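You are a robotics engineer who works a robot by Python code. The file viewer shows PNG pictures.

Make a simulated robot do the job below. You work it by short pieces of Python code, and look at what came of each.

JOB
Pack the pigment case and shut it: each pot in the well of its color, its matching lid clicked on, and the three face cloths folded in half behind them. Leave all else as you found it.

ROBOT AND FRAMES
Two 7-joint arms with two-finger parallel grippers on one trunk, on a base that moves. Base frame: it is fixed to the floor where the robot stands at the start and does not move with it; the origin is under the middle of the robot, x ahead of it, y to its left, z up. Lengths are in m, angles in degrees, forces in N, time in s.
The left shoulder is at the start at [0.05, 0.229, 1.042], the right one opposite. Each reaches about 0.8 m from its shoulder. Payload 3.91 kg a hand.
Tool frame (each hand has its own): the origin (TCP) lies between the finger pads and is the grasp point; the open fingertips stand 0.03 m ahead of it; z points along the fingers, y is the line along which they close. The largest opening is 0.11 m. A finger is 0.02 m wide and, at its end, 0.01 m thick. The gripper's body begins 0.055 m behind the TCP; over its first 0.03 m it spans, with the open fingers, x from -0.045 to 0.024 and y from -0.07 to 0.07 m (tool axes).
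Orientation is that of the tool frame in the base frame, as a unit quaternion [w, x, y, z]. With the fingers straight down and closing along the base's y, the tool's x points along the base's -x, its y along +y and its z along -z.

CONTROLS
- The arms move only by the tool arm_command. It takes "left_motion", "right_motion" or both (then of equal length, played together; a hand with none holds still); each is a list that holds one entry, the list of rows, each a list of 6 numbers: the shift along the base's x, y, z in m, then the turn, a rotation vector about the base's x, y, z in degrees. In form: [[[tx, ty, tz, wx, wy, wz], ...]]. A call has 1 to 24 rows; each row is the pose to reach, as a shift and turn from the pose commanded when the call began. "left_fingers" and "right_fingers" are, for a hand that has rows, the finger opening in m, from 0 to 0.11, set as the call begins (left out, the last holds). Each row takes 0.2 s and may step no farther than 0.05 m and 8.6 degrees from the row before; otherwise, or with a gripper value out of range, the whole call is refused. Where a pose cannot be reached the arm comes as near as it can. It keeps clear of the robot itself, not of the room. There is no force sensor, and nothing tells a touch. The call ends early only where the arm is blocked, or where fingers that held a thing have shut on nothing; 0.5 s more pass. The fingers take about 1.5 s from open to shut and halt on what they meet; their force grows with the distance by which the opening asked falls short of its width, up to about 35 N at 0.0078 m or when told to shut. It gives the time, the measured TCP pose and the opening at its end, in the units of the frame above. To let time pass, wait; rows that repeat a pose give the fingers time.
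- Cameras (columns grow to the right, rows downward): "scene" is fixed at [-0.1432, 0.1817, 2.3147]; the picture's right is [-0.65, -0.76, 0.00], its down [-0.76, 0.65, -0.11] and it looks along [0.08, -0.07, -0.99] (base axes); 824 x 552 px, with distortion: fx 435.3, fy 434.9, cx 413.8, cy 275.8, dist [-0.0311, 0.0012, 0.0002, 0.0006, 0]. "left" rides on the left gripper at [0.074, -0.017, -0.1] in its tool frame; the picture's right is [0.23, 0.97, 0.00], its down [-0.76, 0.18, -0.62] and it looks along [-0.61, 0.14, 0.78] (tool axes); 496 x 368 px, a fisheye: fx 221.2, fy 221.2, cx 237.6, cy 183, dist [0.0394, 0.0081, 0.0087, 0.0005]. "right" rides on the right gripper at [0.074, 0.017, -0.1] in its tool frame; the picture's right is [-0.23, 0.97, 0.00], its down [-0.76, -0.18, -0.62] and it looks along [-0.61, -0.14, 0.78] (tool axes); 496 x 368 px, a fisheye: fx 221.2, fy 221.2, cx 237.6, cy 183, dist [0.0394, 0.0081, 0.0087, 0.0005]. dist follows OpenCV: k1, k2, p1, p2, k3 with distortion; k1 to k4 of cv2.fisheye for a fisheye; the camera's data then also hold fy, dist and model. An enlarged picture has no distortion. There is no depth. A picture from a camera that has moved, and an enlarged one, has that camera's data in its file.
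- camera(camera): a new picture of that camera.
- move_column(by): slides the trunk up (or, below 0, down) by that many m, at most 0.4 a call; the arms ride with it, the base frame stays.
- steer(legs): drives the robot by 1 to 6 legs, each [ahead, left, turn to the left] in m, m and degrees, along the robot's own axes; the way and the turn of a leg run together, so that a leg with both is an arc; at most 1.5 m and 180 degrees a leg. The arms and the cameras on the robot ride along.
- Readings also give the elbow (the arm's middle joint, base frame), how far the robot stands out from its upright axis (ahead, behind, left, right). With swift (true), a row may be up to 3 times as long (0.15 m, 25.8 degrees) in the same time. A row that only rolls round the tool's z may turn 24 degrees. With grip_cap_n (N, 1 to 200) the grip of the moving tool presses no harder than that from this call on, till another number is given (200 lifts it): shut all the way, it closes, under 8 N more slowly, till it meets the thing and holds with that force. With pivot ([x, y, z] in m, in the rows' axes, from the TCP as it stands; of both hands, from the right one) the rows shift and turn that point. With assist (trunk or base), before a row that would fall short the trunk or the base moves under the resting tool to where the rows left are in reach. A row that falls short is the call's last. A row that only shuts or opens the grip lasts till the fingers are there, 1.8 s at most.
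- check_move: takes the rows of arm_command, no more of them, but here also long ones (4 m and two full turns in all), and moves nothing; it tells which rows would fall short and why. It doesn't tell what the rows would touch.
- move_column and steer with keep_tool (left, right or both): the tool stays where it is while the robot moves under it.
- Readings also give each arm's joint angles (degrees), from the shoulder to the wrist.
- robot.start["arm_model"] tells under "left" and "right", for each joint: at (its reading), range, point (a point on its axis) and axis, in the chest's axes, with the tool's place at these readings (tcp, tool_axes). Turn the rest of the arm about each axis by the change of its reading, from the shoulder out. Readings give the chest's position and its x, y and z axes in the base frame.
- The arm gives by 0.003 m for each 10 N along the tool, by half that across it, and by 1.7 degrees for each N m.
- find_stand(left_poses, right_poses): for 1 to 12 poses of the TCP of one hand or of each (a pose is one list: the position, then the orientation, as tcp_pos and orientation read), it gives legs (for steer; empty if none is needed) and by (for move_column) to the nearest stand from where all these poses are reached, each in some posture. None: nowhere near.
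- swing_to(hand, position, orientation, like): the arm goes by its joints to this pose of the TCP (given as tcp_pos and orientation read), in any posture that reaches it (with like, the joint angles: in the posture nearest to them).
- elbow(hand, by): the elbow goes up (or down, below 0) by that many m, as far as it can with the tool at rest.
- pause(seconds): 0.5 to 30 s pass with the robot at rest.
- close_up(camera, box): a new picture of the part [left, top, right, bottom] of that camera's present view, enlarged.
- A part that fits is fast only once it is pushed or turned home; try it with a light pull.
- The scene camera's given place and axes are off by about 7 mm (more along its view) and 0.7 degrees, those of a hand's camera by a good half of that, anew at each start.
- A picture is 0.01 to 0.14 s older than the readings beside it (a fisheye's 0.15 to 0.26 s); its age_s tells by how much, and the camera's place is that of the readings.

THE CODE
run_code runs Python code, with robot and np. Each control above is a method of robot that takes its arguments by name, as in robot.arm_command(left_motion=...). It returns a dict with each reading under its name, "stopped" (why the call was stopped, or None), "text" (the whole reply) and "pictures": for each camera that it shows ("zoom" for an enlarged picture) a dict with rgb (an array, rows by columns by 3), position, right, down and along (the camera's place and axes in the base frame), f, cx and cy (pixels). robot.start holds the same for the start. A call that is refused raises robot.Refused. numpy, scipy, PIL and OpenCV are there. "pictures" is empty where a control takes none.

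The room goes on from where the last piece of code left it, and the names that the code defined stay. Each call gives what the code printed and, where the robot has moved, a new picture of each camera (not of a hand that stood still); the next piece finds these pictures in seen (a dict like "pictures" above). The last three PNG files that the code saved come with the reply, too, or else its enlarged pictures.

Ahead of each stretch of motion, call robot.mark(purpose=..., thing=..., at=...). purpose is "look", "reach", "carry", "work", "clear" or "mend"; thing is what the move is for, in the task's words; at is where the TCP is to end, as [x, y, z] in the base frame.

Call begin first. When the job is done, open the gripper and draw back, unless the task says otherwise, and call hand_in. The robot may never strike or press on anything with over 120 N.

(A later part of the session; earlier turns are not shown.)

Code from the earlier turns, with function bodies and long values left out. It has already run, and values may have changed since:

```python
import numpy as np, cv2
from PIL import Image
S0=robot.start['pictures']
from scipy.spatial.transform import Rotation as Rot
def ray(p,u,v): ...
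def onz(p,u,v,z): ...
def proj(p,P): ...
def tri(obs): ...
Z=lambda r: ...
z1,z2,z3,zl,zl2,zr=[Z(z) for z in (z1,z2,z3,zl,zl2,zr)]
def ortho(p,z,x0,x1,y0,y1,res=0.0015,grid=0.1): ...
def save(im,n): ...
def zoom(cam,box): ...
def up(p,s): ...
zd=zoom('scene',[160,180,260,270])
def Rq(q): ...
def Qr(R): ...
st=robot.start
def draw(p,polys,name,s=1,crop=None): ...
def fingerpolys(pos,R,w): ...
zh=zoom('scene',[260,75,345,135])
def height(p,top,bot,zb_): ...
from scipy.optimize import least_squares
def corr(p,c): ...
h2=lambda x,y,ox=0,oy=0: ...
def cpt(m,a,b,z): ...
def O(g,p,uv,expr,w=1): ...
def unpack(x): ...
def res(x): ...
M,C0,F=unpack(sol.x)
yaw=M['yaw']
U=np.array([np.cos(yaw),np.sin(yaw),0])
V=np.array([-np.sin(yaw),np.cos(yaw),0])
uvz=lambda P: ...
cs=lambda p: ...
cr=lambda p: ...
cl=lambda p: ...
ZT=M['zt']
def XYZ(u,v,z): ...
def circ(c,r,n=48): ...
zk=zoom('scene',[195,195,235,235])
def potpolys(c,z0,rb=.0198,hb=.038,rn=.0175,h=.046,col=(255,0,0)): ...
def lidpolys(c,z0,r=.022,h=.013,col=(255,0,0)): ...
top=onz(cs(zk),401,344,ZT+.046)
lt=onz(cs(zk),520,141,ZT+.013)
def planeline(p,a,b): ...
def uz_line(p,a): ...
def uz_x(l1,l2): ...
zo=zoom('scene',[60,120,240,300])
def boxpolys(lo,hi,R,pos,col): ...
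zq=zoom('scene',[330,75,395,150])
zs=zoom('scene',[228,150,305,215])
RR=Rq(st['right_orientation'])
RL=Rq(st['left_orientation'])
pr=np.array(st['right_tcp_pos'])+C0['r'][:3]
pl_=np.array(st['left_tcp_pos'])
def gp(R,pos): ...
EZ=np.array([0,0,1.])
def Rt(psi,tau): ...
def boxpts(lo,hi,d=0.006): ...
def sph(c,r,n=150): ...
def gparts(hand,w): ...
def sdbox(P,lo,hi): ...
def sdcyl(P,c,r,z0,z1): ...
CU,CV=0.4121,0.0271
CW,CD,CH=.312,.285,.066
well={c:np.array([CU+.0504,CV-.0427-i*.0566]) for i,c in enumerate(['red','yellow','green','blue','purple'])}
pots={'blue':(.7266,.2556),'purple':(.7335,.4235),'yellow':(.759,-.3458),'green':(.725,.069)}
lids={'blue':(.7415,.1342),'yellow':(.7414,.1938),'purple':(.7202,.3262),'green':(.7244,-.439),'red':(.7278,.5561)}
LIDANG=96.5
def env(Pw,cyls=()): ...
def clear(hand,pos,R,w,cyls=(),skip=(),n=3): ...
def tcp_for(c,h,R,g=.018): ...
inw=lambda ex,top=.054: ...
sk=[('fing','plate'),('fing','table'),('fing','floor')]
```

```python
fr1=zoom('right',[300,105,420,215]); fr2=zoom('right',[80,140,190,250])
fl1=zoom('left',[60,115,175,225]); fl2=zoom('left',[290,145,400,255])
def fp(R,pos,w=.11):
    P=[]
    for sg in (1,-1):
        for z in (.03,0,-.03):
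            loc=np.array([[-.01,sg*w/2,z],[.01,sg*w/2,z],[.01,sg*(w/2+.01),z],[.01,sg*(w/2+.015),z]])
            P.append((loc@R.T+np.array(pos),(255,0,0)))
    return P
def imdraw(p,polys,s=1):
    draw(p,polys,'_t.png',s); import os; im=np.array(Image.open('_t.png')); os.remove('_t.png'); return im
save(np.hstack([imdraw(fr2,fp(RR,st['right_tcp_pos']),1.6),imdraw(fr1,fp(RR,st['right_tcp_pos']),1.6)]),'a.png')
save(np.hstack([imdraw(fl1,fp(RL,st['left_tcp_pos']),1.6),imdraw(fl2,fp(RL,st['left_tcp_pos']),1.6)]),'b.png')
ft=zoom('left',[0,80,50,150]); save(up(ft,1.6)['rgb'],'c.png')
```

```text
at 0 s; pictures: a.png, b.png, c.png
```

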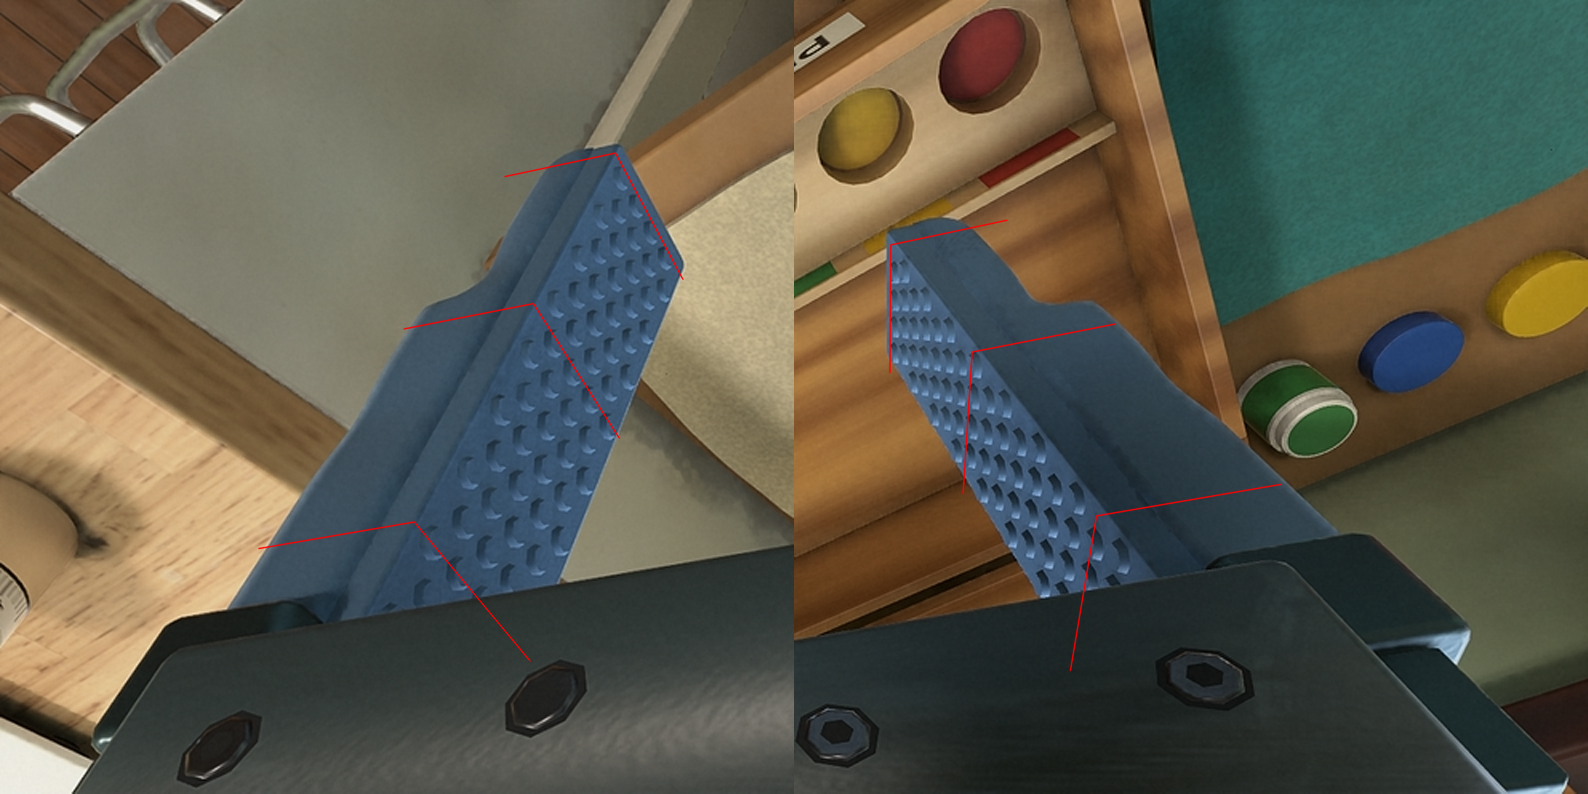

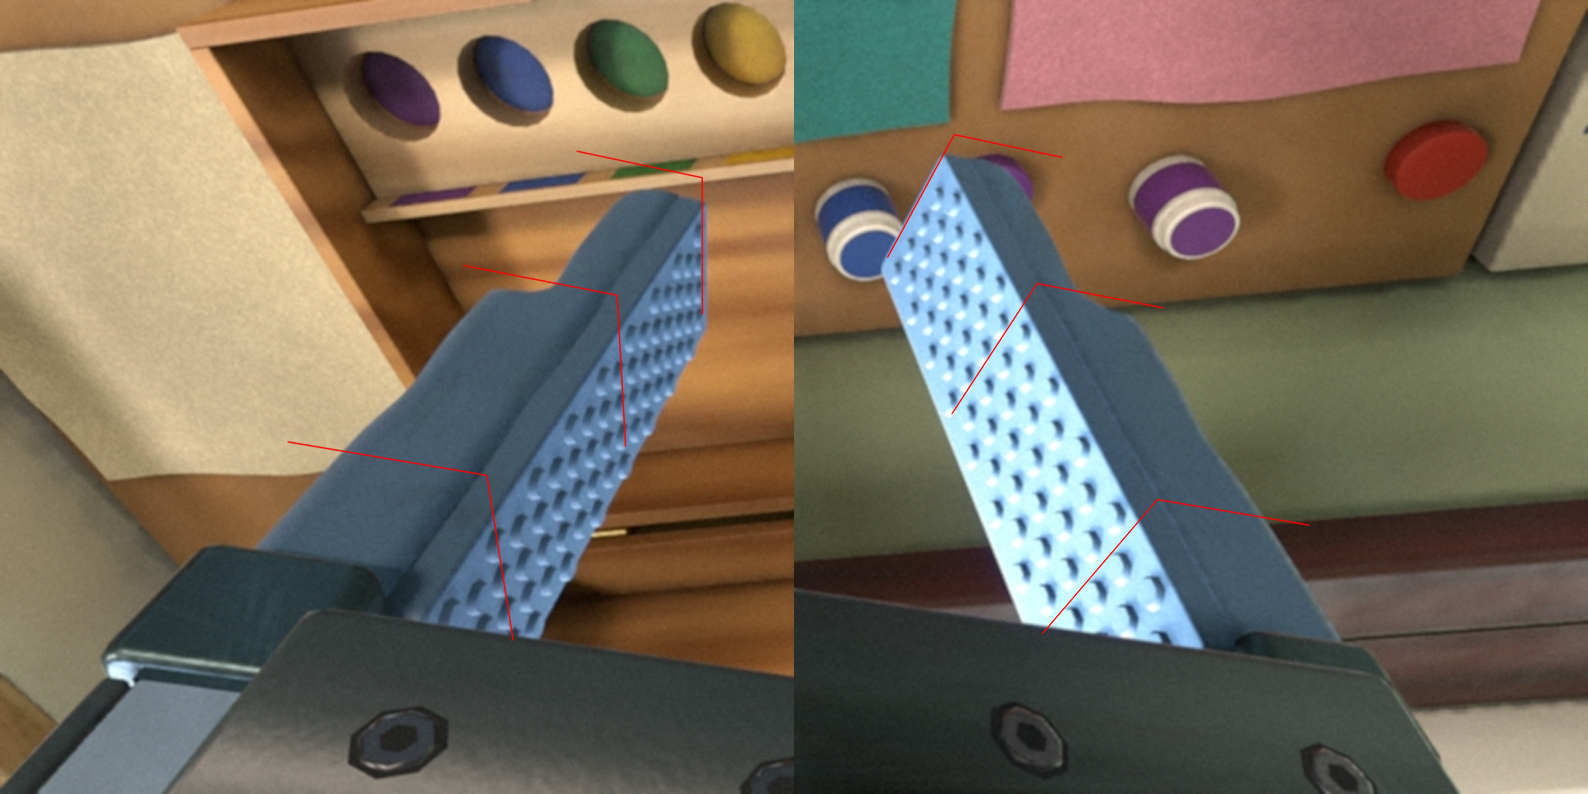

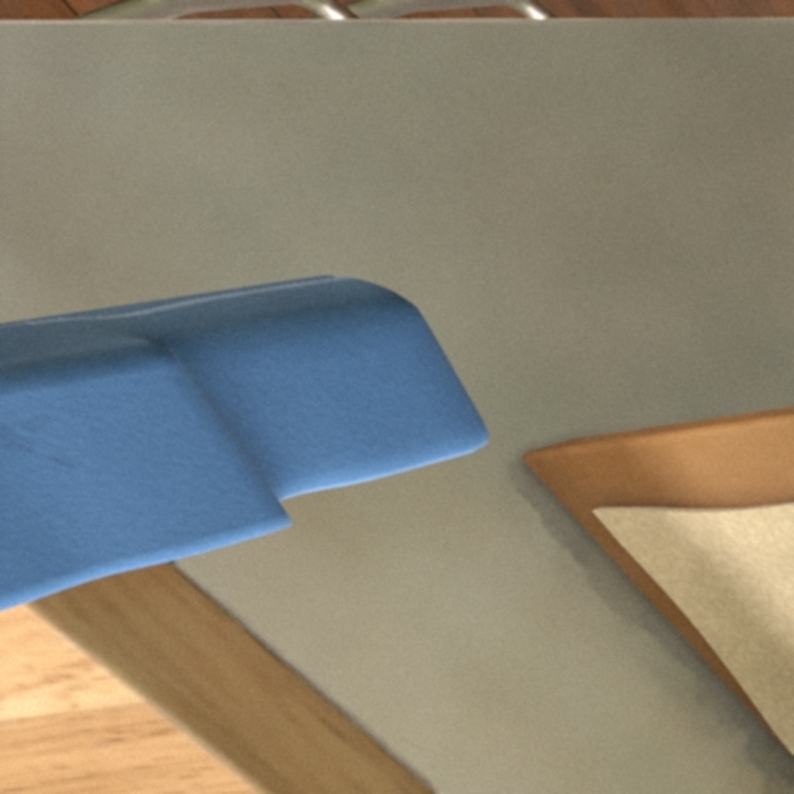

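```python
def gparts(hand,w):
    P={}; f=[]
    for sg in (1,-1):
        for lo,hi in [((-.01,w/2,.004),(.01,w/2+.0097,.03)),((-.01,w/2,-.06),(.01,w/2+.0142,.004))]:
            q=boxpts(lo,hi,.004); q[:,1]*=sg; f.append(q)
    P['fing']=np.vstack(f)
    t=np.linspace(0,2*np.pi,24,endpoint=False)
    P['body']=np.vstack([boxpts((-.024,-.059,-.11),(.024,.059,-.055)),boxpts((-.045,-.035,-.11),(-.024,.035,-.055))]+[np.stack([.042*np.cos(t),.042*np.sin(t),0*t+z],1) for z in (-.11,-.13,-.15)])
    if w>.085: P['body']=np.vstack([P['body'],boxpts((-.015,-w/2-.016,-.075),(.015,w/2+.016,-.045))])
    P['wrist']=sph((0,0,-.19),.054)
    P['cam']=sph((.078,-.017 if hand=='left' else .017,-.105),.025)
    return P
AM=st['arm_model']
def fk_(hand,q):
    m=AM[hand]; R=np.eye(3); t=np.zeros(3); pts=[]; axs=[]
    for i in range(7):
        a=np.array(m['axis'][i]); a=a/np.linalg.norm(a); p=np.array(m['point'][i])
        pts.append(R@p+t); axs.append(R@a)
        Ri=Rot.from_rotvec(a*np.radians(q[i]-m['at'][i])).as_matrix()
        t=R@(p-Ri@p)+t; R=R@Ri
    return R@np.array(m['tcp'])+t, R@np.array(m['tool_axes']).T, np.array(pts), np.array(axs)
def ik_(hand,pos,R,q0,w=0.02,iters=60):
    lim=np.array(AM[hand]['range']); q=np.array(q0,float); mid=lim.mean(1); half=(lim[:,1]-lim[:,0])/2
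    for it in range(iters):
        p,Rc,pts,ax=fk_(hand,q)
        e=np.r_[pos-p,.3*Rot.from_matrix(R@Rc.T).as_rotvec()]
        J=np.vstack([np.cross(ax,p-pts).T,.3*ax.T])
        Ji=J.T@np.linalg.inv(J@J.T+1e-4*np.eye(6))
        s=(q-mid)/half; g=-w*s**5*10*(it<iters-8)
        dq=Ji@e+(np.eye(7)-np.linalg.pinv(J)@J)@g
        dq*=min(1,.25/max(1e-9,np.abs(dq).max()))
        q=np.clip(q+np.degrees(dq),lim[:,0],lim[:,1])
    p,Rc,pts,ax=fk_(hand,q)
    err=np.linalg.norm(pos-p)+.3*np.linalg.norm(Rot.from_matrix(R@Rc.T).as_rotvec())
    return q,err,np.minimum(q-lim[:,0],lim[:,1]-q).min(),pts[3]
Rz=lambda a:Rot.from_rotvec([0,0,a]).as_matrix()
def tochest(pos,R,stand):
    c=XYZ(stand[0],stand[1],stand[2]); A=Rz(yaw+np.radians(stand[3] if len(stand)>3 else 0)); return A.T@(pos-c),A.T@R
def chain(hand,poses,stand,q0=None,n=6):
    q=np.array(AM[hand]['at'] if q0 is None else q0,float)
    for nm,pos,R in poses:
        p0,R0,_,_=fk_(hand,q); p1,R1=tochest(pos,R,stand); rv=Rot.from_matrix(R1@R0.T).as_rotvec(); mm=99
        for s in np.linspace(0,1,n+1)[1:]:
            q,e,mg,el=ik_(hand,p0+s*(p1-p0),Rot.from_rotvec(rv*s).as_matrix()@R0,q,iters=25); mm=min(mm,mg)
        print('%-14s'%nm,np.round(q).astype(int),'err %.3f margin %d/%d'%(e,mg,mm),'elbow',np.round(el,2))
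    return q
def PP(nm,c,h,psi,tau): R=Rt(psi,tau); return (nm,tcp_for(c,h,R),R)
for stand in [(.18,-.05,1.042),(.2,-.05,1.12)]:
    print(stand)
    chain('left',[PP('purple pot',pots['purple'],.031,0,18),PP('purple well',well['purple'],.04,-90,18),PP('blue pot',pots['blue'],.031,0,18),PP('blue well',well['blue'],.04,-90,18),PP('green pot',pots['green'],.031,-75,20),PP('green well',well['green'],.04,-90,20),PP('yl lid',lids['yellow'],.015,-10,15),PP('y well',well['yellow'],.06,-90,15)],stand)
    chain('right',[PP('yellow pot',pots['yellow'],.031,48,20),PP('yellow well',well['yellow'],.04,90,20),PP('green lid',lids['green'],.015,20,10),PP('g well',well['green'],.06,90,10)],stand)
```

```text
(0.18, -0.05, 1.042)
purple pot     [-59 126  27  76 118 -43   5] err 0.000 margin 6/6 elbow [0.22 0.47 0.08]
purple well    [-66 147  72 120  82 -48  37] err 0.473 margin 0/0 elbow [0.3  0.38 0.1 ]
blue pot       [-59 138  33  95  99 -41  44] err 0.000 margin 6/0 elbow [0.26 0.43 0.11]
blue well      [-66 147  70 123  83 -48  32] err 0.375 margin 0/0 elbow [0.3  0.38 0.1 ]
green pot      [-66 147  48  84 128 -44 -40] err 0.096 margin 0/0 elbow [0.3  0.39 0.1 ]
green well     [-66 147  67 127  82 -45  28] err 0.265 margin 0/0 elbow [0.3  0.38 0.1 ]
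yl lid         [-66 146  39  89 104 -43  34] err 0.004 margin 0/0 elbow [0.3  0.39 0.09]
y well         [-66 147  69 130  90 -52  19] err 0.166 margin 0/0 elbow [0.3  0.38 0.1 ]
yellow pot     [  78   52  -83   78  -89   68 -172] err 0.167 margin 0/0 elbow [ 0.25 -0.46 -0.04]
yellow well    [  93   34 -105  134 -101   59 -168] err 0.000 margin 4/0 elbow [ 0.32 -0.39  0.01]
green lid      [  83   59  -92   79  -92   72 -172] err 0.041 margin 0/0 elbow [ 0.22 -0.48 -0.02]
g well         [  94   40  -99  137  -94   73 -172] err 0.003 margin 0/0 elbow [ 0.3  -0.41  0.02]
(0.2, -0.05, 1.12)
purple pot     [-66 128  21  77 121 -30   4] err 0.020 margin 0/0 elbow [0.24 0.47 0.06]
purple well    [-66 147  65 125  62 -46  53] err 0.548 margin 0/0 elbow [0.3  0.38 0.1 ]
blue pot       [-66 142  26  95  89 -30  55] err 0.009 margin 0/0 elbow [0.28 0.41 0.08]
blue well      [-66 147  62 127  62 -45  49] err 0.456 margin 0/0 elbow [0.3  0.38 0.1 ]
green pot      [-66 147  40  88 128 -32 -40] err 0.171 margin 0/0 elbow [0.3  0.39 0.09]
green well     [-66 147  57 130  59 -41  45] err 0.356 margin 0/0 elbow [0.3  0.38 0.1 ]
yl lid         [-66 147  30  90  99 -30  42] err 0.092 margin 0/0 elbow [0.3  0.39 0.09]
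y well         [-66 147  58 133  69 -45  34] err 0.255 margin 0/0 elbow [0.3  0.38 0.1 ]
yellow pot     [  73   53  -89   79  -90   57 -172] err 0.168 margin 0/0 elbow [ 0.24 -0.46 -0.06]
yellow well    [  91   28 -121  132 -120   48 -157] err 0.000 margin 11/0 elbow [ 0.33 -0.36 -0.  ]
green lid      [  76   59  -96   80  -94   61 -172] err 0.034 margin 0/0 elbow [ 0.22 -0.49 -0.04]
g well         [  92   35 -116  137 -111   62 -165] err 0.000 margin 6/0 elbow [ 0.31 -0.39  0.  ]
at 0 s; pictures: none, as the robot has not moved
```

```python
rng=np.random.default_rng(0)
def branches(hand,pose,stand,n=40):
    lim=np.array(AM[hand]['range']); out=[]
    p1,R1=tochest(pose[1],pose[2],stand)
    for i in range(n):
        q,e,mg,el=ik_(hand,p1,R1,lim[:,0]+rng.random(7)*(lim[:,1]-lim[:,0]),iters=70)
        if e<.002 and not any(np.abs(q-o[0]).max()<35 for o in out): out.append((q,mg,el))
    return sorted(out,key=lambda o:-o[1])
stand=(.18,-.05,1.042)
for hand,pose in [('left',PP('',pots['purple'],.031,0,18)),('left',PP('',well['purple'],.04,-90,18)),('right',PP('',pots['yellow'],.031,48,20))]:
    print(hand)
    for q,mg,el in branches(hand,pose,stand,25): print(np.round(q).astype(int),round(mg),np.round(el,2))
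print('counter corner',[ (uvz(X),e) for X,e in [tri([(cs(S0['scene']),430,72),(cr(S0['right']),138/2.4,391/2.4)])]])
X,e=tri([(cs(c_ if False else S0['scene']),445,24),(cr(S0['right']),165/2.4,540/2.4)]); print('jar',uvz(X),e)
l1=ray(cs(z2),560,40); l2=ray(cr(S0['right']),200/2.4,452/2.4)
vz=lambda l:(np.array([l[0]@V,l[0][2]]),np.array([l[1]@V,l[1][2]]))
print('counter top edge v,z',uz_x(vz(l1),vz(l2)))
print('cab floor corner',uvz(onz(cs(S0['scene']),435,162,0)),uvz(onz(cr(S0['right']),410/2.4,190/2.4,0)))
print('leg foot',uvz(onz(cs(S0['scene']),405,157,0)),uvz(onz(cr(S0['right']),466/2.4,232/2.4,0)), uvz(onz(cs(S0['scene']),301,335,0)))
print('base',onz(cs(S0['scene']),490,265,.1),onz(cs(S0['scene']),422,323,.1),onz(cr(S0['right']),470/2.4,58/2.4,.04),onz(cl(S0['left']),530/2.4,30/2.4,.04))
print('sculpt table',onz(cs(S0['scene']),510,296,.75),onz(cs(S0['scene']),440,390,.75))
```

```text
left
[ 54  61 -47  76  69 -79   7] 36 [ 0.19  0.49 -0.08]
[ 88  -8  98  76 -73 -75 -72] 15 [ 0.36  0.21 -0.01]
[-59 126  27  76 118 -43   5] 7 [0.22 0.47 0.08]
[  74   66  -78   76  -99   69 -170] 2 [ 0.19  0.5  -0.04]
left
[ 86  -9 -96  99  80 -68  19] 14 [ 0.35  0.16 -0.02]
[  91   -9 -100   99  -96   63 -160] 12 [0.35 0.16 0.  ]
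right
[ 59  46 -50  78  74 -83 -26] 32 [ 0.25 -0.44 -0.11]
[  99   50 -116   78  -70   55  153] 19 [ 0.26 -0.45  0.03]
[-61 145  24  78 -31  38 135] 2 [ 0.29 -0.4   0.11]
[ 95 -23 109  78 102  79  74] 0 [ 0.34 -0.13  0.02]
[ 52  -9  37  78 164 113 104] 0 [ 0.3  -0.19 -0.18]
counter corner [(array([ 0.2398, -0.4733,  1.0132]), [0.0317, 0.0317])]
jar [ 0.3227 -0.706   0.9489] [0.0035, 0.0035]
counter top edge v,z [-0.563   0.9279]
cab floor corner [ 0.2511 -0.5977  0.    ] [ 0.2547 -0.5795  0.    ]
leg foot [ 0.4093 -0.5418  0.    ] [ 0.4183 -0.5382  0.    ] [0.4104 0.576  0.    ]
base [-0.1814 -0.3026  0.1   ] [-0.1791  0.1557  0.1   ] [ 0.1966 -0.2231  0.04  ] [0.1944 0.1172 0.04  ]
sculpt table [-0.3008 -0.1407  0.75  ] [-0.3878  0.2684  0.75  ]
at 0 s; pictures: none, as the robot has not moved
```

```python
def PT(nm,u,v,h,psi,tau=0): R=Rt(psi,tau); return (nm,XYZ(u,v,ZT+h)-R[:,2]*.03,R)
for stand in [(.19,-.10,1.14)]:
    print(stand)
    chain('left',[PP('purple pot',pots['purple'],.031,0,18),PP('purple well',well['purple'],.04,-90,18),PP('blue pot',pots['blue'],.031,0,18),PP('blue well',well['blue'],.04,-90,18),PP('green pot',pots['green'],.031,-75,20),PP('green well',well['green'],.04,-90,20),PP('yl lid',lids['yellow'],.015,-60,15),PP('y well',well['yellow'],.06,-90,15),PT('beige front',.455,-.435,0,-20),PT('beige l',.545,-.345,0,-90),PT('case l',.55,-.04,.02,-90)],stand,q0=[54,61,-47,76,69,-79,7])
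    chain('right',[PP('yellow pot',pots['yellow'],.031,48,20),PP('yellow well',well['yellow'],.04,90,20),PP('green lid',lids['green'],.015,20,10),PP('g well',well['green'],.06,90,10),PT('beige back',.635,-.435,0,0),PT('case r',.55,-.22,0.02,-90)],stand,q0=[59,46,-50,78,74,-83,-26])
print(robot.find_stand(left_poses=[list(p[1])+Qr(p[2]) for p in [PP('',pots['purple'],.031,0,18),PP('',well['purple'],.04,-90,18),PP('',pots['green'],.031,-75,20)]],right_poses=[list(p[1])+Qr(p[2]) for p in [PP('',pots['yellow'],.031,48,20),PP('',well['yellow'],.04,90,20),PP('',lids['green'],.015,20,10)]]))
```

```text
(0.19, -0.1, 1.14)
purple pot     [ 50  60 -56  62  75 -62  -3] err 0.000 margin 52/39 elbow [ 0.19  0.49 -0.1 ]
purple well    [ 59   2 -92 104  55 -77  12] err 0.000 margin 24/22 elbow [ 0.32  0.22 -0.16]
blue pot       [ 56  57 -70  88  63 -64  32] err 0.000 margin 50/26 elbow [ 0.2   0.48 -0.1 ]
blue well      [ 60  12 -92 114  56 -76  12] err 0.000 margin 29/23 elbow [ 0.31  0.28 -0.16]
green pot      [ 61  39 -73  80  81 -68 -39] err 0.000 margin 47/29 elbow [ 0.27  0.41 -0.12]
green well     [ 55  25 -89 123  54 -75   6] err 0.000 margin 20/20 elbow [ 0.29  0.34 -0.17]
yl lid         [ 59  47 -70  73  81 -68 -39] err 0.000 margin 46/22 elbow [ 0.25  0.44 -0.11]
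y well         [ 60  33 -89 130  60 -79   6] err 0.000 margin 13/13 elbow [ 0.29  0.38 -0.13]
beige front    [ 53 -23 -91  43  54 -88  69] err 0.360 margin 0/0 elbow [ 0.27  0.09 -0.17]
beige l        [ 62 -23 -90  45  62 -84 -12] err 0.147 margin 0/0 elbow [ 0.29  0.09 -0.13]
case l         [ 72  27 -98 110  69 -81  -4] err 0.000 margin 33/10 elbow [ 0.32  0.35 -0.09]
yellow pot     [ 57  44 -67  77  74 -66 -20] err 0.000 margin 49/36 elbow [ 0.25 -0.43 -0.12]
yellow well    [ 55  25 -88 123  54 -76   6] err 0.000 margin 20/20 elbow [ 0.29 -0.34 -0.17]
green lid      [ 58  52 -71  79  71 -70   6] err 0.000 margin 45/20 elbow [ 0.23 -0.46 -0.1 ]
g well         [ 66  29 -94 129  62 -81  10] err 0.000 margin 15/15 elbow [ 0.31 -0.36 -0.11]
beige back     [ 59  60 -79  95  73 -76  36] err 0.000 margin 39/15 elbow [ 0.2  -0.49 -0.08]
case r         [ 49  37 -71 116  58 -96 162] err 0.000 margin 10/10 elbow [ 0.25 -0.4  -0.17]
{'stopped': None, 'text': 'legs: [[0.225, 0.0, 0.0], [0.0, 0.0, 15.0]]\nby: 0.0', 'legs': [[0.225, 0.0, 0.0], [0.0, 0.0, 15.0]], 'by': 0.0, 'pictures': {}}
at 0 s; pictures: scene
```

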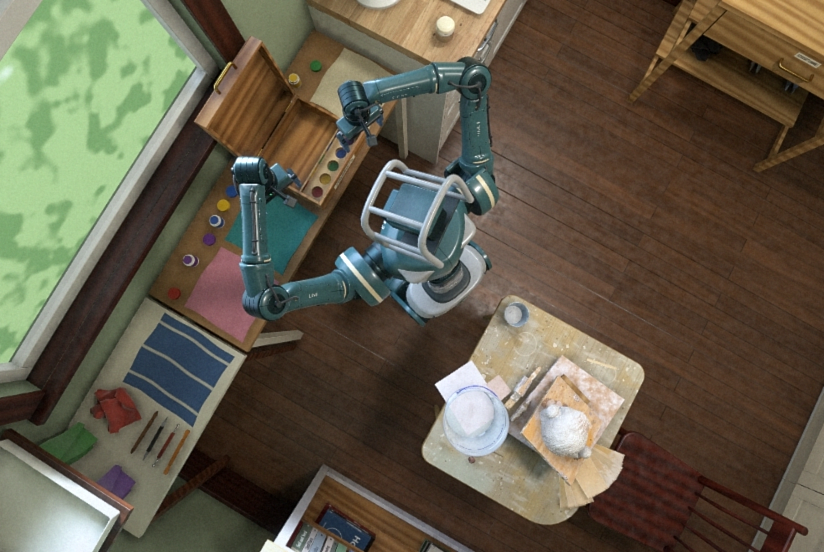

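```python
def cam_in_tool(p,pos,R):
    return R.T@(np.array(p['position'])-np.array(pos)), R.T@np.stack([p['right'],p['down'],p['along']],1)
NOM={'left':cam_in_tool(S0['left'],st['left_tcp_pos'],RL),'right':cam_in_tool(S0['right'],st['right_tcp_pos'],RR)}
print(NOM)
HC={'left':np.zeros(6),'right':np.zeros(6)}
def toolR(p,hand):
    A=np.stack([p['right'],p['down'],p['along']],1)@np.linalg.inv(NOM[hand][1]); u_,_,vt=np.linalg.svd(A); return u_@vt
def toolP(p,hand): return np.array(p['position'])-toolR(p,hand)@NOM[hand][0]
def hc(p,hand,c=None):
    c=HC[hand] if c is None else c; R=toolR(p,hand); return corr(p,np.r_[R@c[:3],R@c[3:]])
d16=lambda x,y:((x+.5)/1.6-.5,(y+.5)/1.6-.5)
FO={'left':[(fl1,d16(703,203),(1,-1)),(fl1,d16(706,322),(-1,-1)),(fl2,d16(151,154),(1,1)),(fl2,d16(87,267),(-1,1))],
    'right':[(fr2,d16(620,146),(1,-1)),(fr2,d16(685,265),(-1,-1)),(fr1,d16(94,232),(1,1)),(fr1,d16(96,358),(-1,1))]}
FE={'left':[(fl1,d16(540,636),(-1,-1)),(fl2,d16(1025-794,622),(-1,1)),(fl2,d16(1203-794,647),(1,1))],
    'right':[(fr2,d16(558,583),(-1,-1)),(fr2,d16(368,613),(1,-1)),(fr1,d16(1042-794,597),(-1,1)),(fr1,d16(1152-794,581),(1,1))]}
def finger_res(hand,c,hw,zt,hw2):
    r=[]
    for p,uv,(sx,sy) in FO[hand]:
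        R=toolR(p,hand); r+=list((proj(hc(p,hand,c),toolP(p,hand)+R@[sx*hw,sy*.055,zt])[0]-uv)/2)
    for p,uv,(sx,sy) in FE[hand]:
        R=toolR(p,hand); a,b=proj(hc(p,hand,c),toolP(p,hand)+np.array([[sx*hw,sy*.055,zt],[sx*hw2,sy*.055,-.04]])@R.T)
        t=(b-a)/np.linalg.norm(b-a); e=np.array(uv)-a; r.append((t[0]*e[1]-t[1]*e[0])/2)
    return r
def f(x):
    r=[]
    for i,h in enumerate(('left','right')):
        c=x[6*i:6*i+6]; r+=finger_res(h,c,x[12],x[13],x[14])+list(c[:3]/.0025)+list(c[3:]/np.radians(.35))
    return np.array(r+[(x[13]-.03)/.0005])
s=least_squares(f,np.r_[np.zeros(12),.0095,.03,.01],x_scale=.001)
print(s.x[:3],np.degrees(s.x[3:6]),s.x[6:9],np.degrees(s.x[9:12]),s.x[12:]); print(np.round(s.fun,1))
HC={'left':s.x[:6],'right':s.x[6:12]}; FPAR=s.x[12:]

RD=dict(st)
def upd(r):
    global RD
    RD={**RD,**{k:v for k,v in r.items() if k!='pictures'}}
    if r.get('stopped'): print('STOPPED',r['stopped'])
    return r
def pose(h): return np.array(RD[h+'_tcp_pos'],float),Rq(RD[h+'_orientation'])
def ypt(R):
    c=R[:,1]; psi=np.degrees(np.arctan2(-c[0],c[1])-yaw); h=np.array([c[1],-c[0],0]); h/=np.linalg.norm(h)
    return np.round([(psi+180)%360-180,np.degrees(np.arctan2(R[:,2]@h,-R[2,2])),np.degrees(np.arcsin(c[2]))],1)
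def status(hs=('left','right')):
    for h in hs:
        p,R=pose(h); print(h,'uvh',uvz(p)-[0,0,ZT],'yaw/tilt/roll',ypt(R),'w',RD[h+'_width'],'q',np.round(RD[h+'_joint angles']).astype(int),'elbow',uvz(RD[h+'_elbow']).round(2))
    print('t',RD['t'],'base',RD['robot x, y, heading'],'chest',RD['chest position'])
def dense(wps,blend=.04):
    P=[np.array(w[0],float) for w in wps]; R0=wps[0][1]
    rv=[np.zeros(3)]
    Q=[Rot.from_matrix(w[1]) for w in wps]
    from scipy.spatial.transform import Slerp
    sl=Slerp(np.arange(len(wps)),Rot.concatenate(Q))
    L=[max(np.linalg.norm(P[i+1]-P[i]),1e-6) for i in range(len(P)-1)]
    def at(s):
        i=min(int(s),len(P)-2); return P[i]+(s-i)*(P[i+1]-P[i])
    S=np.linspace(0,len(P)-1,200*(len(P)-1)+1); out=np.array([at(s) for s in S])
    for k in range(1,len(P)-1):
        b=wps[k][2] if len(wps[k])>2 else blend
        a0=min(b/L[k-1],.5 if k>1 else .9); a1=min(b/L[k],.5 if k<len(P)-2 else .9)
        if b<=0: continue
        m=(S>=k-a0)&(S<=k+a1); t=np.where(S[m]<k,.5*(S[m]-(k-a0))/a0,.5+.5*(S[m]-k)/a1)[:,None]
        out[m]=(1-t)**2*at(k-a0)+2*t*(1-t)*P[k]+t**2*at(k+a1)
    return out,sl(S)
def timed(wps,step=.04,astep=7.5,n=None,ease=.25):
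    Pp,Q=dense(wps)
    d=np.maximum(np.linalg.norm(np.diff(Pp,axis=0),axis=1)/step,np.degrees((Q[1:]*Q[:-1].inv()).magnitude())/astep)
    c=np.r_[0,np.cumsum(d)]; need=max(2,int(np.ceil(c[-1]/(1-ease))))
    n=need if n is None else n
    t=np.arange(1,n+1)/n; vm=1/(1-ease)
    s=np.where(t<ease,vm*t**2/(2*ease),np.where(t>1-ease,1-vm*(1-t)**2/(2*ease),vm*(t-ease/2)))
    idx=np.interp(s*c[-1],c+np.arange(len(c))*1e-12,np.arange(len(c)))
    i0=np.minimum(idx.astype(int),len(c)-2); fr=(idx-i0)[:,None]
    return Pp[i0]*(1-fr)+Pp[i0+1]*fr,Q[np.round(idx).astype(int)],need
def plan(left=None,right=None,step=.04,astep=7.5,n=None,ease=.25):
    W={h:[pose(h)]+list(w) for h,w in (('left',left),('right',right)) if w is not None}
    N=n or max(timed(w,step,astep,ease=ease)[2] for w in W.values())
    return {h:(w[0],)+timed(w,step,astep,N,ease)[:2] for h,w in W.items()}
def rows_of(pl,i0=0,i1=None):
    out={}
    for h,((p0,R0),Pp,Q) in pl.items():
        pb,Qb=(p0,Rot.from_matrix(R0)) if i0==0 else (Pp[i0-1],Q[i0-1])
        out[h+'_motion']=[np.c_[Pp[i0:i1]-pb,np.degrees((Q[i0:i1]*Qb.inv()).as_rotvec())].round(5).tolist()]
    return out
def review(pl,w,cyls=(),skip=(('fing','table'),),chk=True):
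    for h,((p0,R0),Pp,Q) in pl.items():
        ww=w[h] if isinstance(w,dict) else w
        c=[(clear(h,p,R,ww,cyls,skip,1)[0],i) for i,(p,R) in enumerate(zip(Pp,Q.as_matrix()))]
        print(h,len(Pp),'rows; least clearance',sorted(c)[:2])
    if chk: print(robot.check_move(**rows_of(pl,0,24))['text'])
def go(pl,**kw):
    N=len(next(iter(pl.values()))[1]); k=int(np.ceil(N/24)); cuts=np.round(np.linspace(0,N,k+1)).astype(int)
    for a,b in zip(cuts[:-1],cuts[1:]):
        r=upd(robot.arm_command(**rows_of(pl,a,b),**(kw if a==0 else {})))
        if r.get('stopped'): print(r['text']); break
    return r
def mark(purpose,thing,at): robot.mark(purpose=purpose,thing=thing,at=[round(float(x),4) for x in at])
STAND=(.18,-.09,1.14)
readyL=(XYZ(.56,.36,1.04),Rt(0,12)); readyR=(XYZ(.56,-.41,1.08),Rt(35,15))
for h,(p,R),q0 in (('left',readyL,[54,61,-47,76,69,-79,7]),('right',readyR,[59,46,-50,78,74,-83,-26])):
    pc,Rc=tochest(p,R,STAND); print(h,pc,[np.round(t,2) for t in ik_(h,pc,Rc,q0)])
```

```text
{'left': (array([ 0.0747, -0.0181, -0.0992]), array([[ 0.2268, -0.7614, -0.6072],
       [ 0.9738,  0.1769,  0.1421],
       [-0.0009, -0.6236,  0.7818]])), 'right': (array([ 0.0742,  0.0164, -0.1004]), array([[-0.2274, -0.7611, -0.6074],
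       [ 0.9738, -0.1777, -0.1418],
       [-0.0001, -0.6238,  0.7816]]))}
[ 0.0033 -0.001  -0.0002] [-0.2154 -0.2332 -0.0343] [-0.0008  0.     -0.0013] [-0.0079 -0.1139  0.32  ] [0.0094 0.0301 0.0094]
[ 1.1 -0.5  0.1  1.6 -0.5 -0.   0.3 -0.1 -1.2  0.   0.2  1.3 -0.4 -0.1
 -0.6 -0.7 -0.1  0.1 -0.2 -0.2 -0.   0.5  0.9 -0.2 -0.5 -0.5  0.3 -0.9
  0.7 -0.3  0.  -0.5 -0.  -0.3  0.9  0.1]
left [ 0.38  0.45 -0.1 ] [array([ 49.62,  91.41, -34.  , 111.87,  92.4 , -92.94,  21.1 ]), np.float64(0.0), np.float64(22.06), array([0.06, 0.54, 0.01])]
right [ 0.38 -0.32 -0.06] [array([ 91.45,  78.74, -66.25, 120.65, 101.24, -96.5 ,   8.97]), np.float64(0.0), np.float64(18.5), array([ 0.13, -0.53,  0.01])]
at 0 s; pictures: none, as the robot has not moved
```

```python
mark('reach','purple pot',readyL[0])
r=upd(robot.move_column(by=0.10)); print(r['text'])
cz=RD['chest position'][2]
pc,Rc=tochest(*readyL,STAND)
try:
    r=upd(robot.swing_to(hand='left',position=list(pc+[0,0,cz]),orientation=Qr(Rc),like=[62,75,-55,112,85,-85,20])); print(r['text'])
except robot.Refused as e: print('refused',e)
```

```text
t: 1.8
left_tcp_pos: [0.3444, 0.2372, 1.2879]
left_orientation: [0.003, 0.001, 1.0, 0.0]
left_width: 0.11
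left_joint angles: [-13.8, 140.2, 50.4, 93.9, 142.6, -105.7, 41.2]
left_elbow: [0.122, 0.416, 1.3799]
right_tcp_pos: [0.3463, -0.0511, 1.2454]
right_orientation: [-0.003, 0.0, 1.0, 0.002]
right_width: 0.11
right_joint angles: [144.9, 20.8, -103.4, 91.7, -38.8, 97.2, -112.0]
right_elbow: [0.2241, -0.321, 1.382]
trunk travel left (down, up): [-0.362, 0.141]
robot x, y, heading: [0.0017, -0.0025, 0.1]
stands out: [0.39, 0.3, 0.49, 0.38]
chest position: [0.0001, -0.0, 1.1421]
chest axes: [[1.0, 0.0, -0.0002], [0.0, 1.0, 0.0], [0.0002, 0.0, 1.0]]
t: 5.2
left_tcp_pos: [0.3804, 0.45, 1.0426]
left_orientation: [0.104, 0.002, 0.995, 0.0]
left_width: 0.11
left_joint angles: [57.2, 91.0, -41.2, 111.7, 92.2, -93.4, 20.9]
left_elbow: [0.0639, 0.5391, 1.1501]
right_tcp_pos: [0.3458, -0.0509, 1.2466]
right_orientation: [-0.003, 0.0, 1.0, 0.002]
right_width: 0.11
right_joint angles: [145.0, 20.7, -103.3, 91.5, -38.8, 97.4, -112.0]
right_elbow: [0.2241, -0.321, 1.382]
trunk travel left (down, up): [-0.362, 0.141]
robot x, y, heading: [0.0017, -0.0025, 0.1]
stands out: [0.41, 0.3, 0.6, 0.38]
chest position: [-0.0001, -0.0, 1.1418]
chest axes: [[1.0, 0.0, 0.0], [0.0, 1.0, 0.0], [0.0, 0.0, 1.0]]
at 5 s; pictures: scene, right, left
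```

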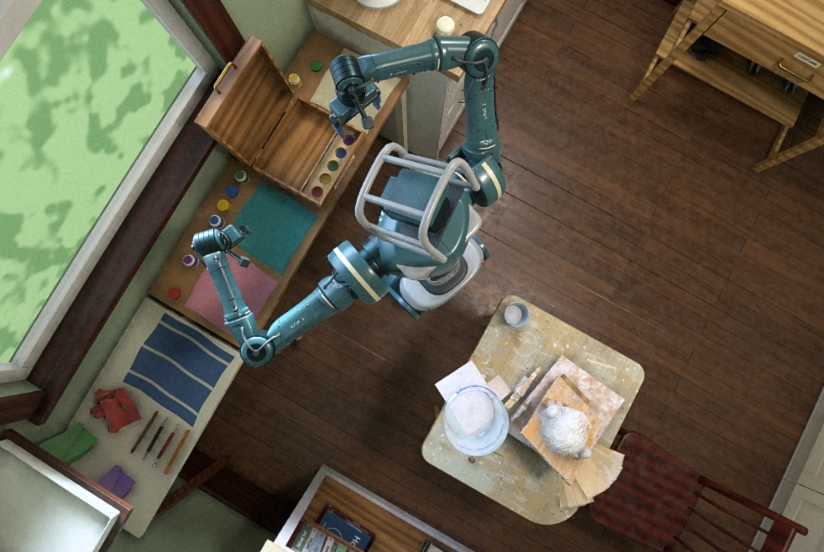

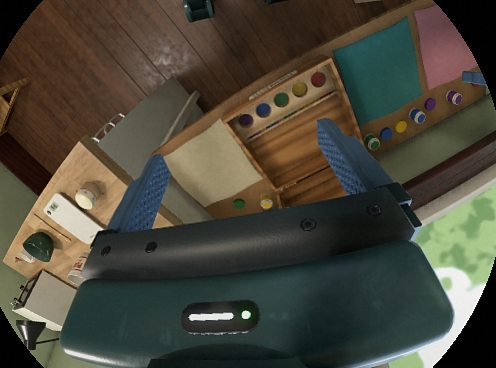

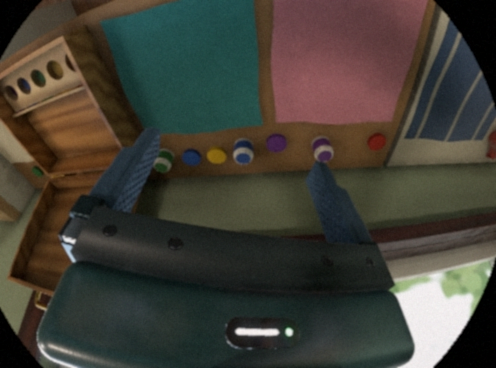

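```python
L1=dict(seen['left']); L1a=zoom('left',[130,110,300,200]); L1b=zoom('left',[260,100,410,190]); R1a=zoom('right',[215,165,305,225])
S1a=zoom('scene',[215,150,275,215])
mark('reach','yellow pot',readyR[0])
pc,Rc=tochest(*readyR,STAND)
r=upd(robot.swing_to(hand='right',position=list(pc+[0,0,cz]),orientation=Qr(Rc),like=[88,72,-70,120,92,-92,9])); status()
```

```text
left uvh [0.5119 0.2917 0.286 ] yaw/tilt/roll [-20.3  11.9  -0.1] w 0.11 q [ 57  91 -41 112  92 -93  21] elbow [0.25 0.48 1.15]
right uvh [ 0.2459 -0.4318  0.3258] yaw/tilt/roll [14.9 15.2  0. ] w 0.11 q [ 91  79 -66 121 101 -96   9] elbow [-0.06 -0.54  1.15]
t 10.4 base [0.0017, -0.0025, 0.1] chest [0.0001, -0.0002, 1.1428]
at 10 s; pictures: scene, right, 039_zoom.png, 040_zoom.png, 041_zoom.png
```

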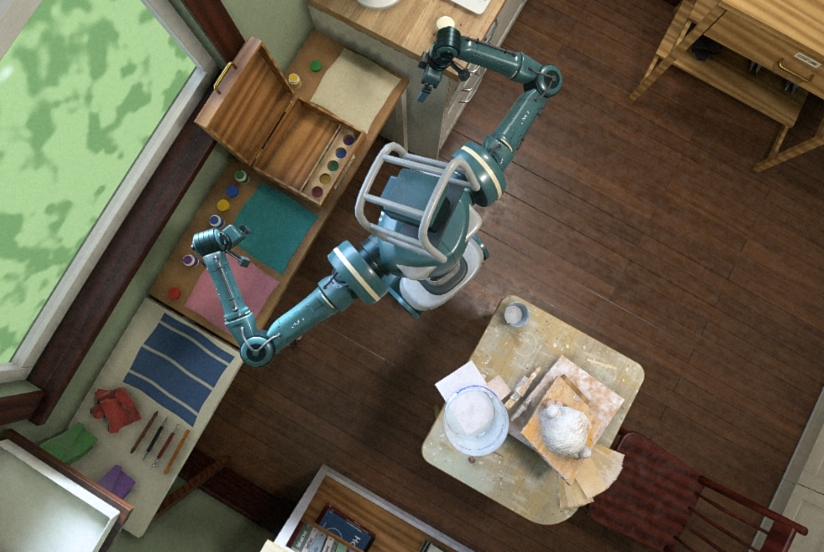

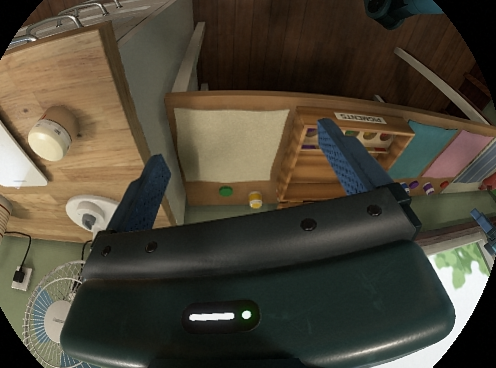

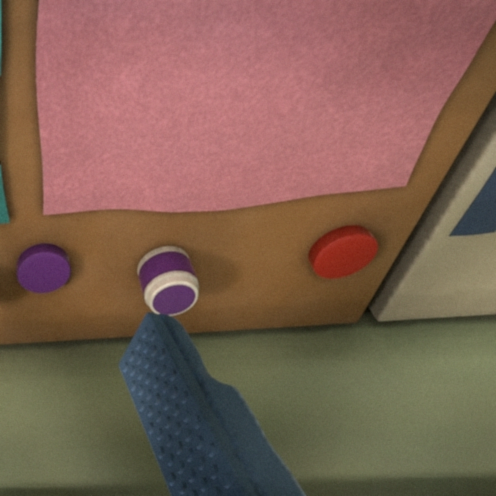

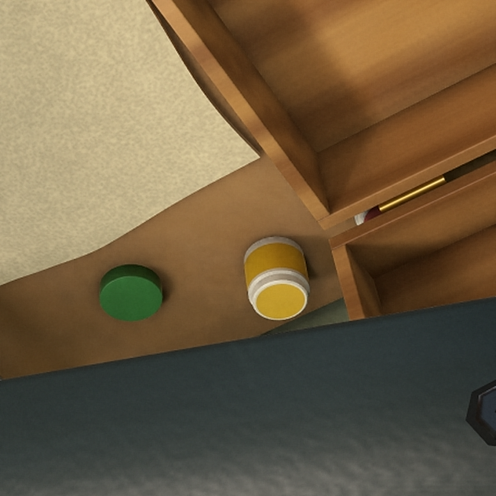

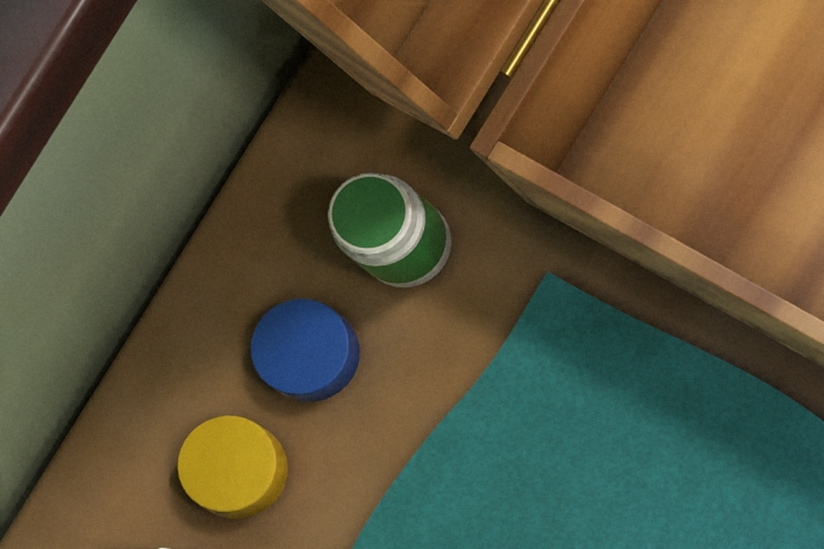

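```python
for z in (0,.01,.02,.03,.042):
    print(z,uvz(onz(cs(zh),316,240,ZT+z)),uvz(onz(hc(R1a,'right'),361,218,ZT+z)),uvz(onz(hc(R1a,'right'),372,213,ZT+z)))
print('yellow by same picture',uvz(onz(hc(R1a,'right'),280,299,ZT+.042)))
print('green',uvz(onz(cs(S1a),367,211,ZT+.042)),'blue lid',uvz(onz(cs(S1a),300,347,ZT+.012)))
S2a=zoom('scene',[282,85,308,115]); R2a=zoom('right',[235,175,305,225]); S2b=zoom('scene',[295,40,415,140])
```

```text
0 [ 0.7362 -0.2763  0.7564] [ 0.7481 -0.2709  0.7564] [ 0.7483 -0.263   0.7564]
0.01 [ 0.731  -0.2732  0.7664] [ 0.7396 -0.2685  0.7664] [ 0.7397 -0.2607  0.7664]
0.02 [ 0.7259 -0.27    0.7764] [ 0.7311 -0.266   0.7764] [ 0.7312 -0.2584  0.7764]
0.03 [ 0.7207 -0.2668  0.7864] [ 0.7226 -0.2636  0.7864] [ 0.7227 -0.2561  0.7864]
0.042 [ 0.7145 -0.263   0.7984] [ 0.7124 -0.2607  0.7984] [ 0.7125 -0.2533  0.7984]
yellow by same picture [ 0.745  -0.3348  0.7984]
green [0.7339 0.0696 0.7984] blue lid [0.7431 0.1333 0.7684]
at 10 s; pictures: 044_zoom.png, 045_zoom.png, 046_zoom.png
```

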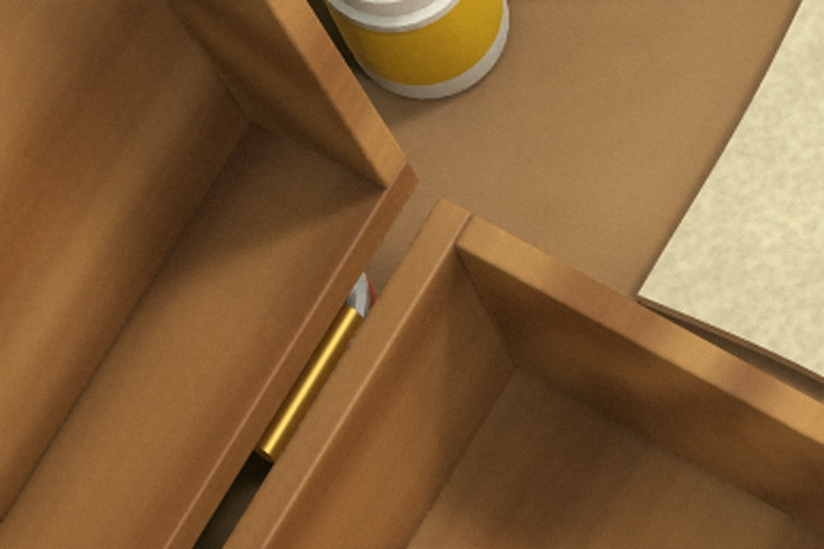

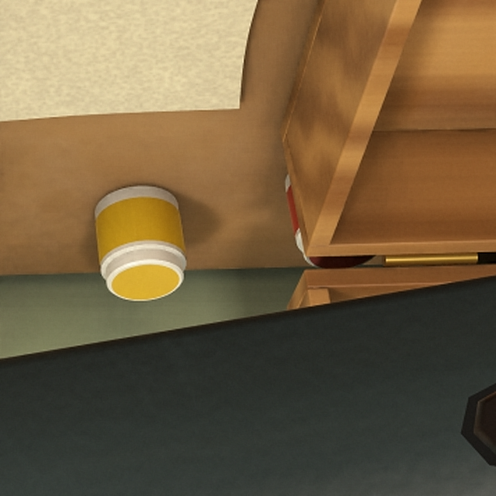

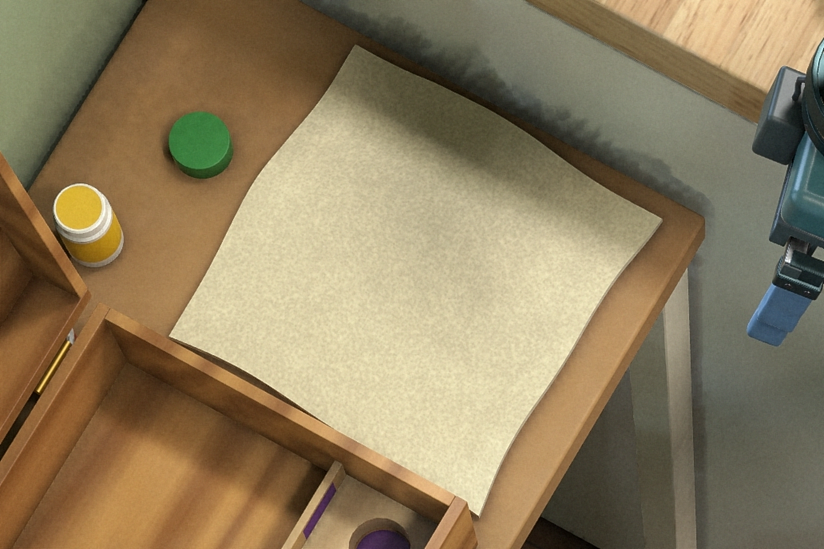

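```python
def leg_to(u,v,dpsi=0):
    x,y,hd=RD['robot x, y, heading']; T=XYZ(u,v,0)[:2]-[x,y]; d=Rz(np.radians(hd))[:2,:2].T@T
    th=yaw+np.radians(dpsi)-np.radians(hd)
    A=np.eye(2) if abs(th)<1e-4 else np.array([[np.sin(th),-(1-np.cos(th))],[1-np.cos(th),np.sin(th)]])/th
    a=np.linalg.solve(A,d); return [round(float(a[0]),4),round(float(a[1]),4),round(float(np.degrees(th)),2)]
R2=dict(seen['right'])
lg=leg_to(.18,-.09); print(lg)
mark('reach','yellow pot',readyR[0])
r=upd(robot.steer(legs=[lg])); print(r['text']); status()
```

```text
[0.1927, -0.0548, 20.05]
t: 12.3
left_tcp_pos: [0.4075, 0.5307, 1.0423]
left_orientation: [0.103, -0.169, 0.98, 0.017]
left_width: 0.11
left_joint angles: [57.1, 91.2, -41.3, 111.8, 92.3, -93.1, 20.9]
left_elbow: [0.079, 0.5082, 1.1521]
right_tcp_pos: [0.6666, -0.1948, 1.082]
right_orientation: [0.117, -0.457, 0.88, 0.061]
right_width: 0.11
right_joint angles: [90.9, 78.9, -65.8, 120.8, 101.2, -96.3, 8.7]
right_elbow: [0.4992, -0.477, 1.1522]
trunk travel left (down, up): [-0.363, 0.14]
robot x, y, heading: [0.2005, -0.0188, 19.7]
stands out: [0.43, 0.3, 0.6, 0.6]
chest position: [0.2011, -0.0212, 1.1426]
chest axes: [[0.9417, 0.3365, -0.0003], [-0.3365, 0.9417, 0.0001], [0.0003, 0.0, 1.0]]
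left uvh [0.5654 0.3578 0.2859] yaw/tilt/roll [-0.6 12.  -0.1] w 0.11 q [ 57  91 -41 112  92 -93  21] elbow [0.25 0.45 1.15]
right uvh [ 0.5587 -0.4125  0.3256] yaw/tilt/roll [34.7 15.2  0. ] w 0.11 q [ 91  79 -66 121 101 -96   9] elbow [ 0.3  -0.62  1.15]
t 12.3 base [0.2005, -0.0188, 19.7] chest [0.2011, -0.0212, 1.1426]
at 12 s; pictures: scene, right, left
```

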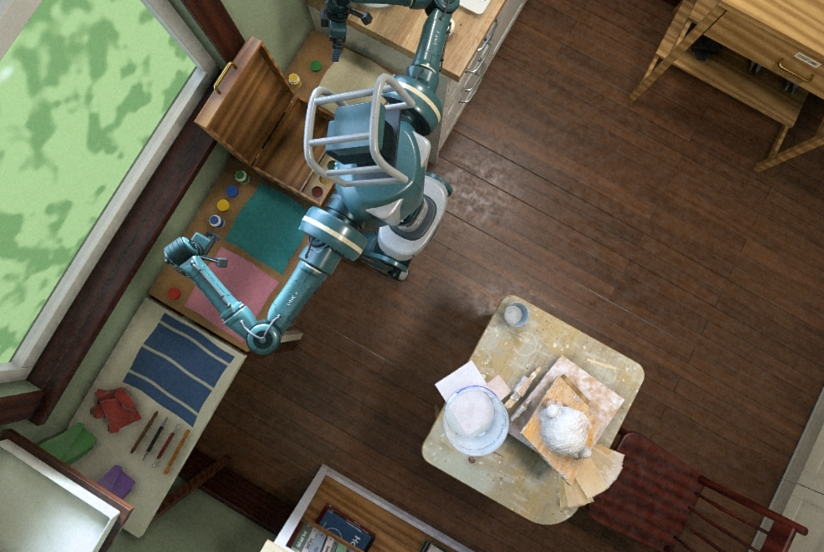

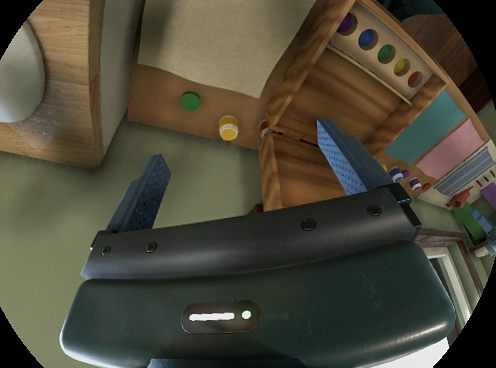

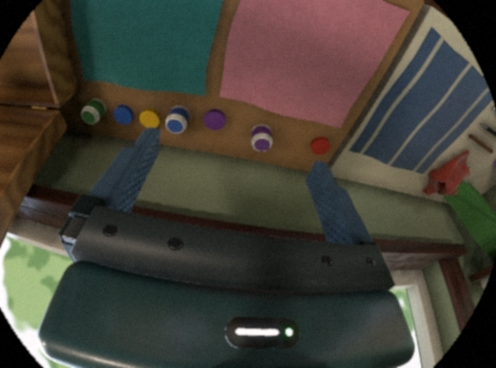

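```python
from scipy.ndimage import map_coordinates, gaussian_filter
def full(cam): 
    p=robot.camera(camera=cam)['pictures'][cam]; return p
def zoom_at(cam,P,rad,p=None):
    p=p or full(cam); q=hc(p,cam) if cam!='scene' else cs(p)
    uv=proj(q,sph(P,rad,60)); lo=uv.min(0); hi=uv.max(0); c=(lo+hi)/2; s=max((hi-lo).max()/2,14)
    Hh,Ww=p['rgb'].shape[:2]
    z=zoom(cam,[max(0,c[0]-s),max(0,c[1]-s),min(Ww,c[0]+s),min(Hh,c[1]+s)])
    z['cam']=cam; return z
def C(p): return cs(p) if p['cam']=='scene' else hc(p,p['cam'])
def edge_pts(p,c,r,search=.003,arc=None,n=72,R=None,minmag=4,sig=1.0):
    q=C(p); im=gaussian_filter(q['rgb'].astype(float),(sig,sig,0)); out=[]
    ts=np.linspace(0,2*np.pi,n,endpoint=False) if arc is None else np.radians(np.linspace(arc[0],arc[1],n))+yaw
    rs=r+np.linspace(-search,search,41); R=np.eye(3) if R is None else R
    for t in ts:
        P=np.array(c)+np.outer(rs,R@[np.cos(t),np.sin(t),0]); uv=proj(q,P)
        if uv.min()<1 or uv[:,0].max()>im.shape[1]-2 or uv[:,1].max()>im.shape[0]-2: continue
        col=np.stack([map_coordinates(im[...,k],[uv[:,1],uv[:,0]],order=1) for k in range(3)],1)
        g=np.linalg.norm(col[2:]-col[:-2],axis=1); k=int(g.argmax())
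        if g[k]<minmag or k in (0,len(g)-1): continue
        dk=.5*(g[k-1]-g[k+1])/(g[k-1]-2*g[k]+g[k+1]-1e-9)
        out.append(uv[k+1]+dk*(uv[k+2]-uv[k])/2)
    return np.array(out)
def circ_res(p,pts,c,r,nrm=EZ):
    q=C(p); D=np.outer((pts[:,0]-q['cx'])/q['f'],q['right'])+np.outer((pts[:,1]-q['cy'])/q['f'],q['down'])+q['along']
    o=q['position']; t=((np.array(c)-o)@nrm)/(D@nrm); X=o+D*t[:,None]; return np.linalg.norm(X-c,axis=1)-r
def fit_circle(p,c,r,free='xyr',search=.003,arc=None,its=3,R=None,**kw):
    c=np.array(c,float); nrm=EZ if R is None else R[:,2]
    for it in range(its):
        pts=edge_pts(p,c,r,search if it==0 else max(.0009,search/2**it),arc,R=R,**kw)
        def un(x):
            if free=='xyr': return np.array([x[0],x[1],c[2]]),x[2]
            if free=='xy': return np.array([x[0],x[1],c[2]]),r
            return np.array(x),r
        x0={'xyr':[c[0],c[1],r],'xy':c[:2],'xyz':c}[free]
        s=least_squares(lambda x:circ_res(p,pts,*un(x),nrm)*1e3,x0,loss='cauchy',f_scale=.15,x_scale=.001)
        c,r=un(s.x)
    return c,r,pts,(round(float(np.median(np.abs(s.fun))),3),len(pts))
def show(items,name='a.png',s=1,cols=3):
    ims=[]
    for p,polys in items:
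        im=imdraw(C(p),polys,s); ims.append(im)
    while len(ims)%min(cols,len(ims)): ims.append(np.zeros_like(ims[0]))
    k=min(cols,len(ims)); save(np.vstack([np.hstack(ims[i:i+k]) for i in range(0,len(ims),k)]),name)
HP=.042; HL=.012
pots['green']=(.7339,.0696); pots['red']=(.735,-.255); lids['blue']=(.7431,.1333)
pr_=full('right'); pl_=full('left')
A={}
A['yellow']=zoom_at('right',XYZ(*pots['yellow'],ZT+.025),.045,pr_); A['red']=zoom_at('right',XYZ(*pots['red'],ZT+.025),.045,pr_); A['glid']=zoom_at('right',XYZ(*lids['green'],ZT+.01),.045,pr_)
for c in ('purple','blue','green'): A[c]=zoom_at('left',XYZ(*pots[c],ZT+.025),.045,pl_)
pp=lambda c,z0=None:potpolys(c,ZT if z0 is None else z0,hb=.034,h=HP)
show([(A[c],pp(XYZ(*pots[c],0))) for c in ('yellow','red')]+[(A['glid'],lidpolys(XYZ(*lids['green'],0),ZT,.0216,HL))]+[(A[c],pp(XYZ(*pots[c],0))) for c in ('purple','blue','green')])
```

```text
at 12 s; pictures: a.png
```

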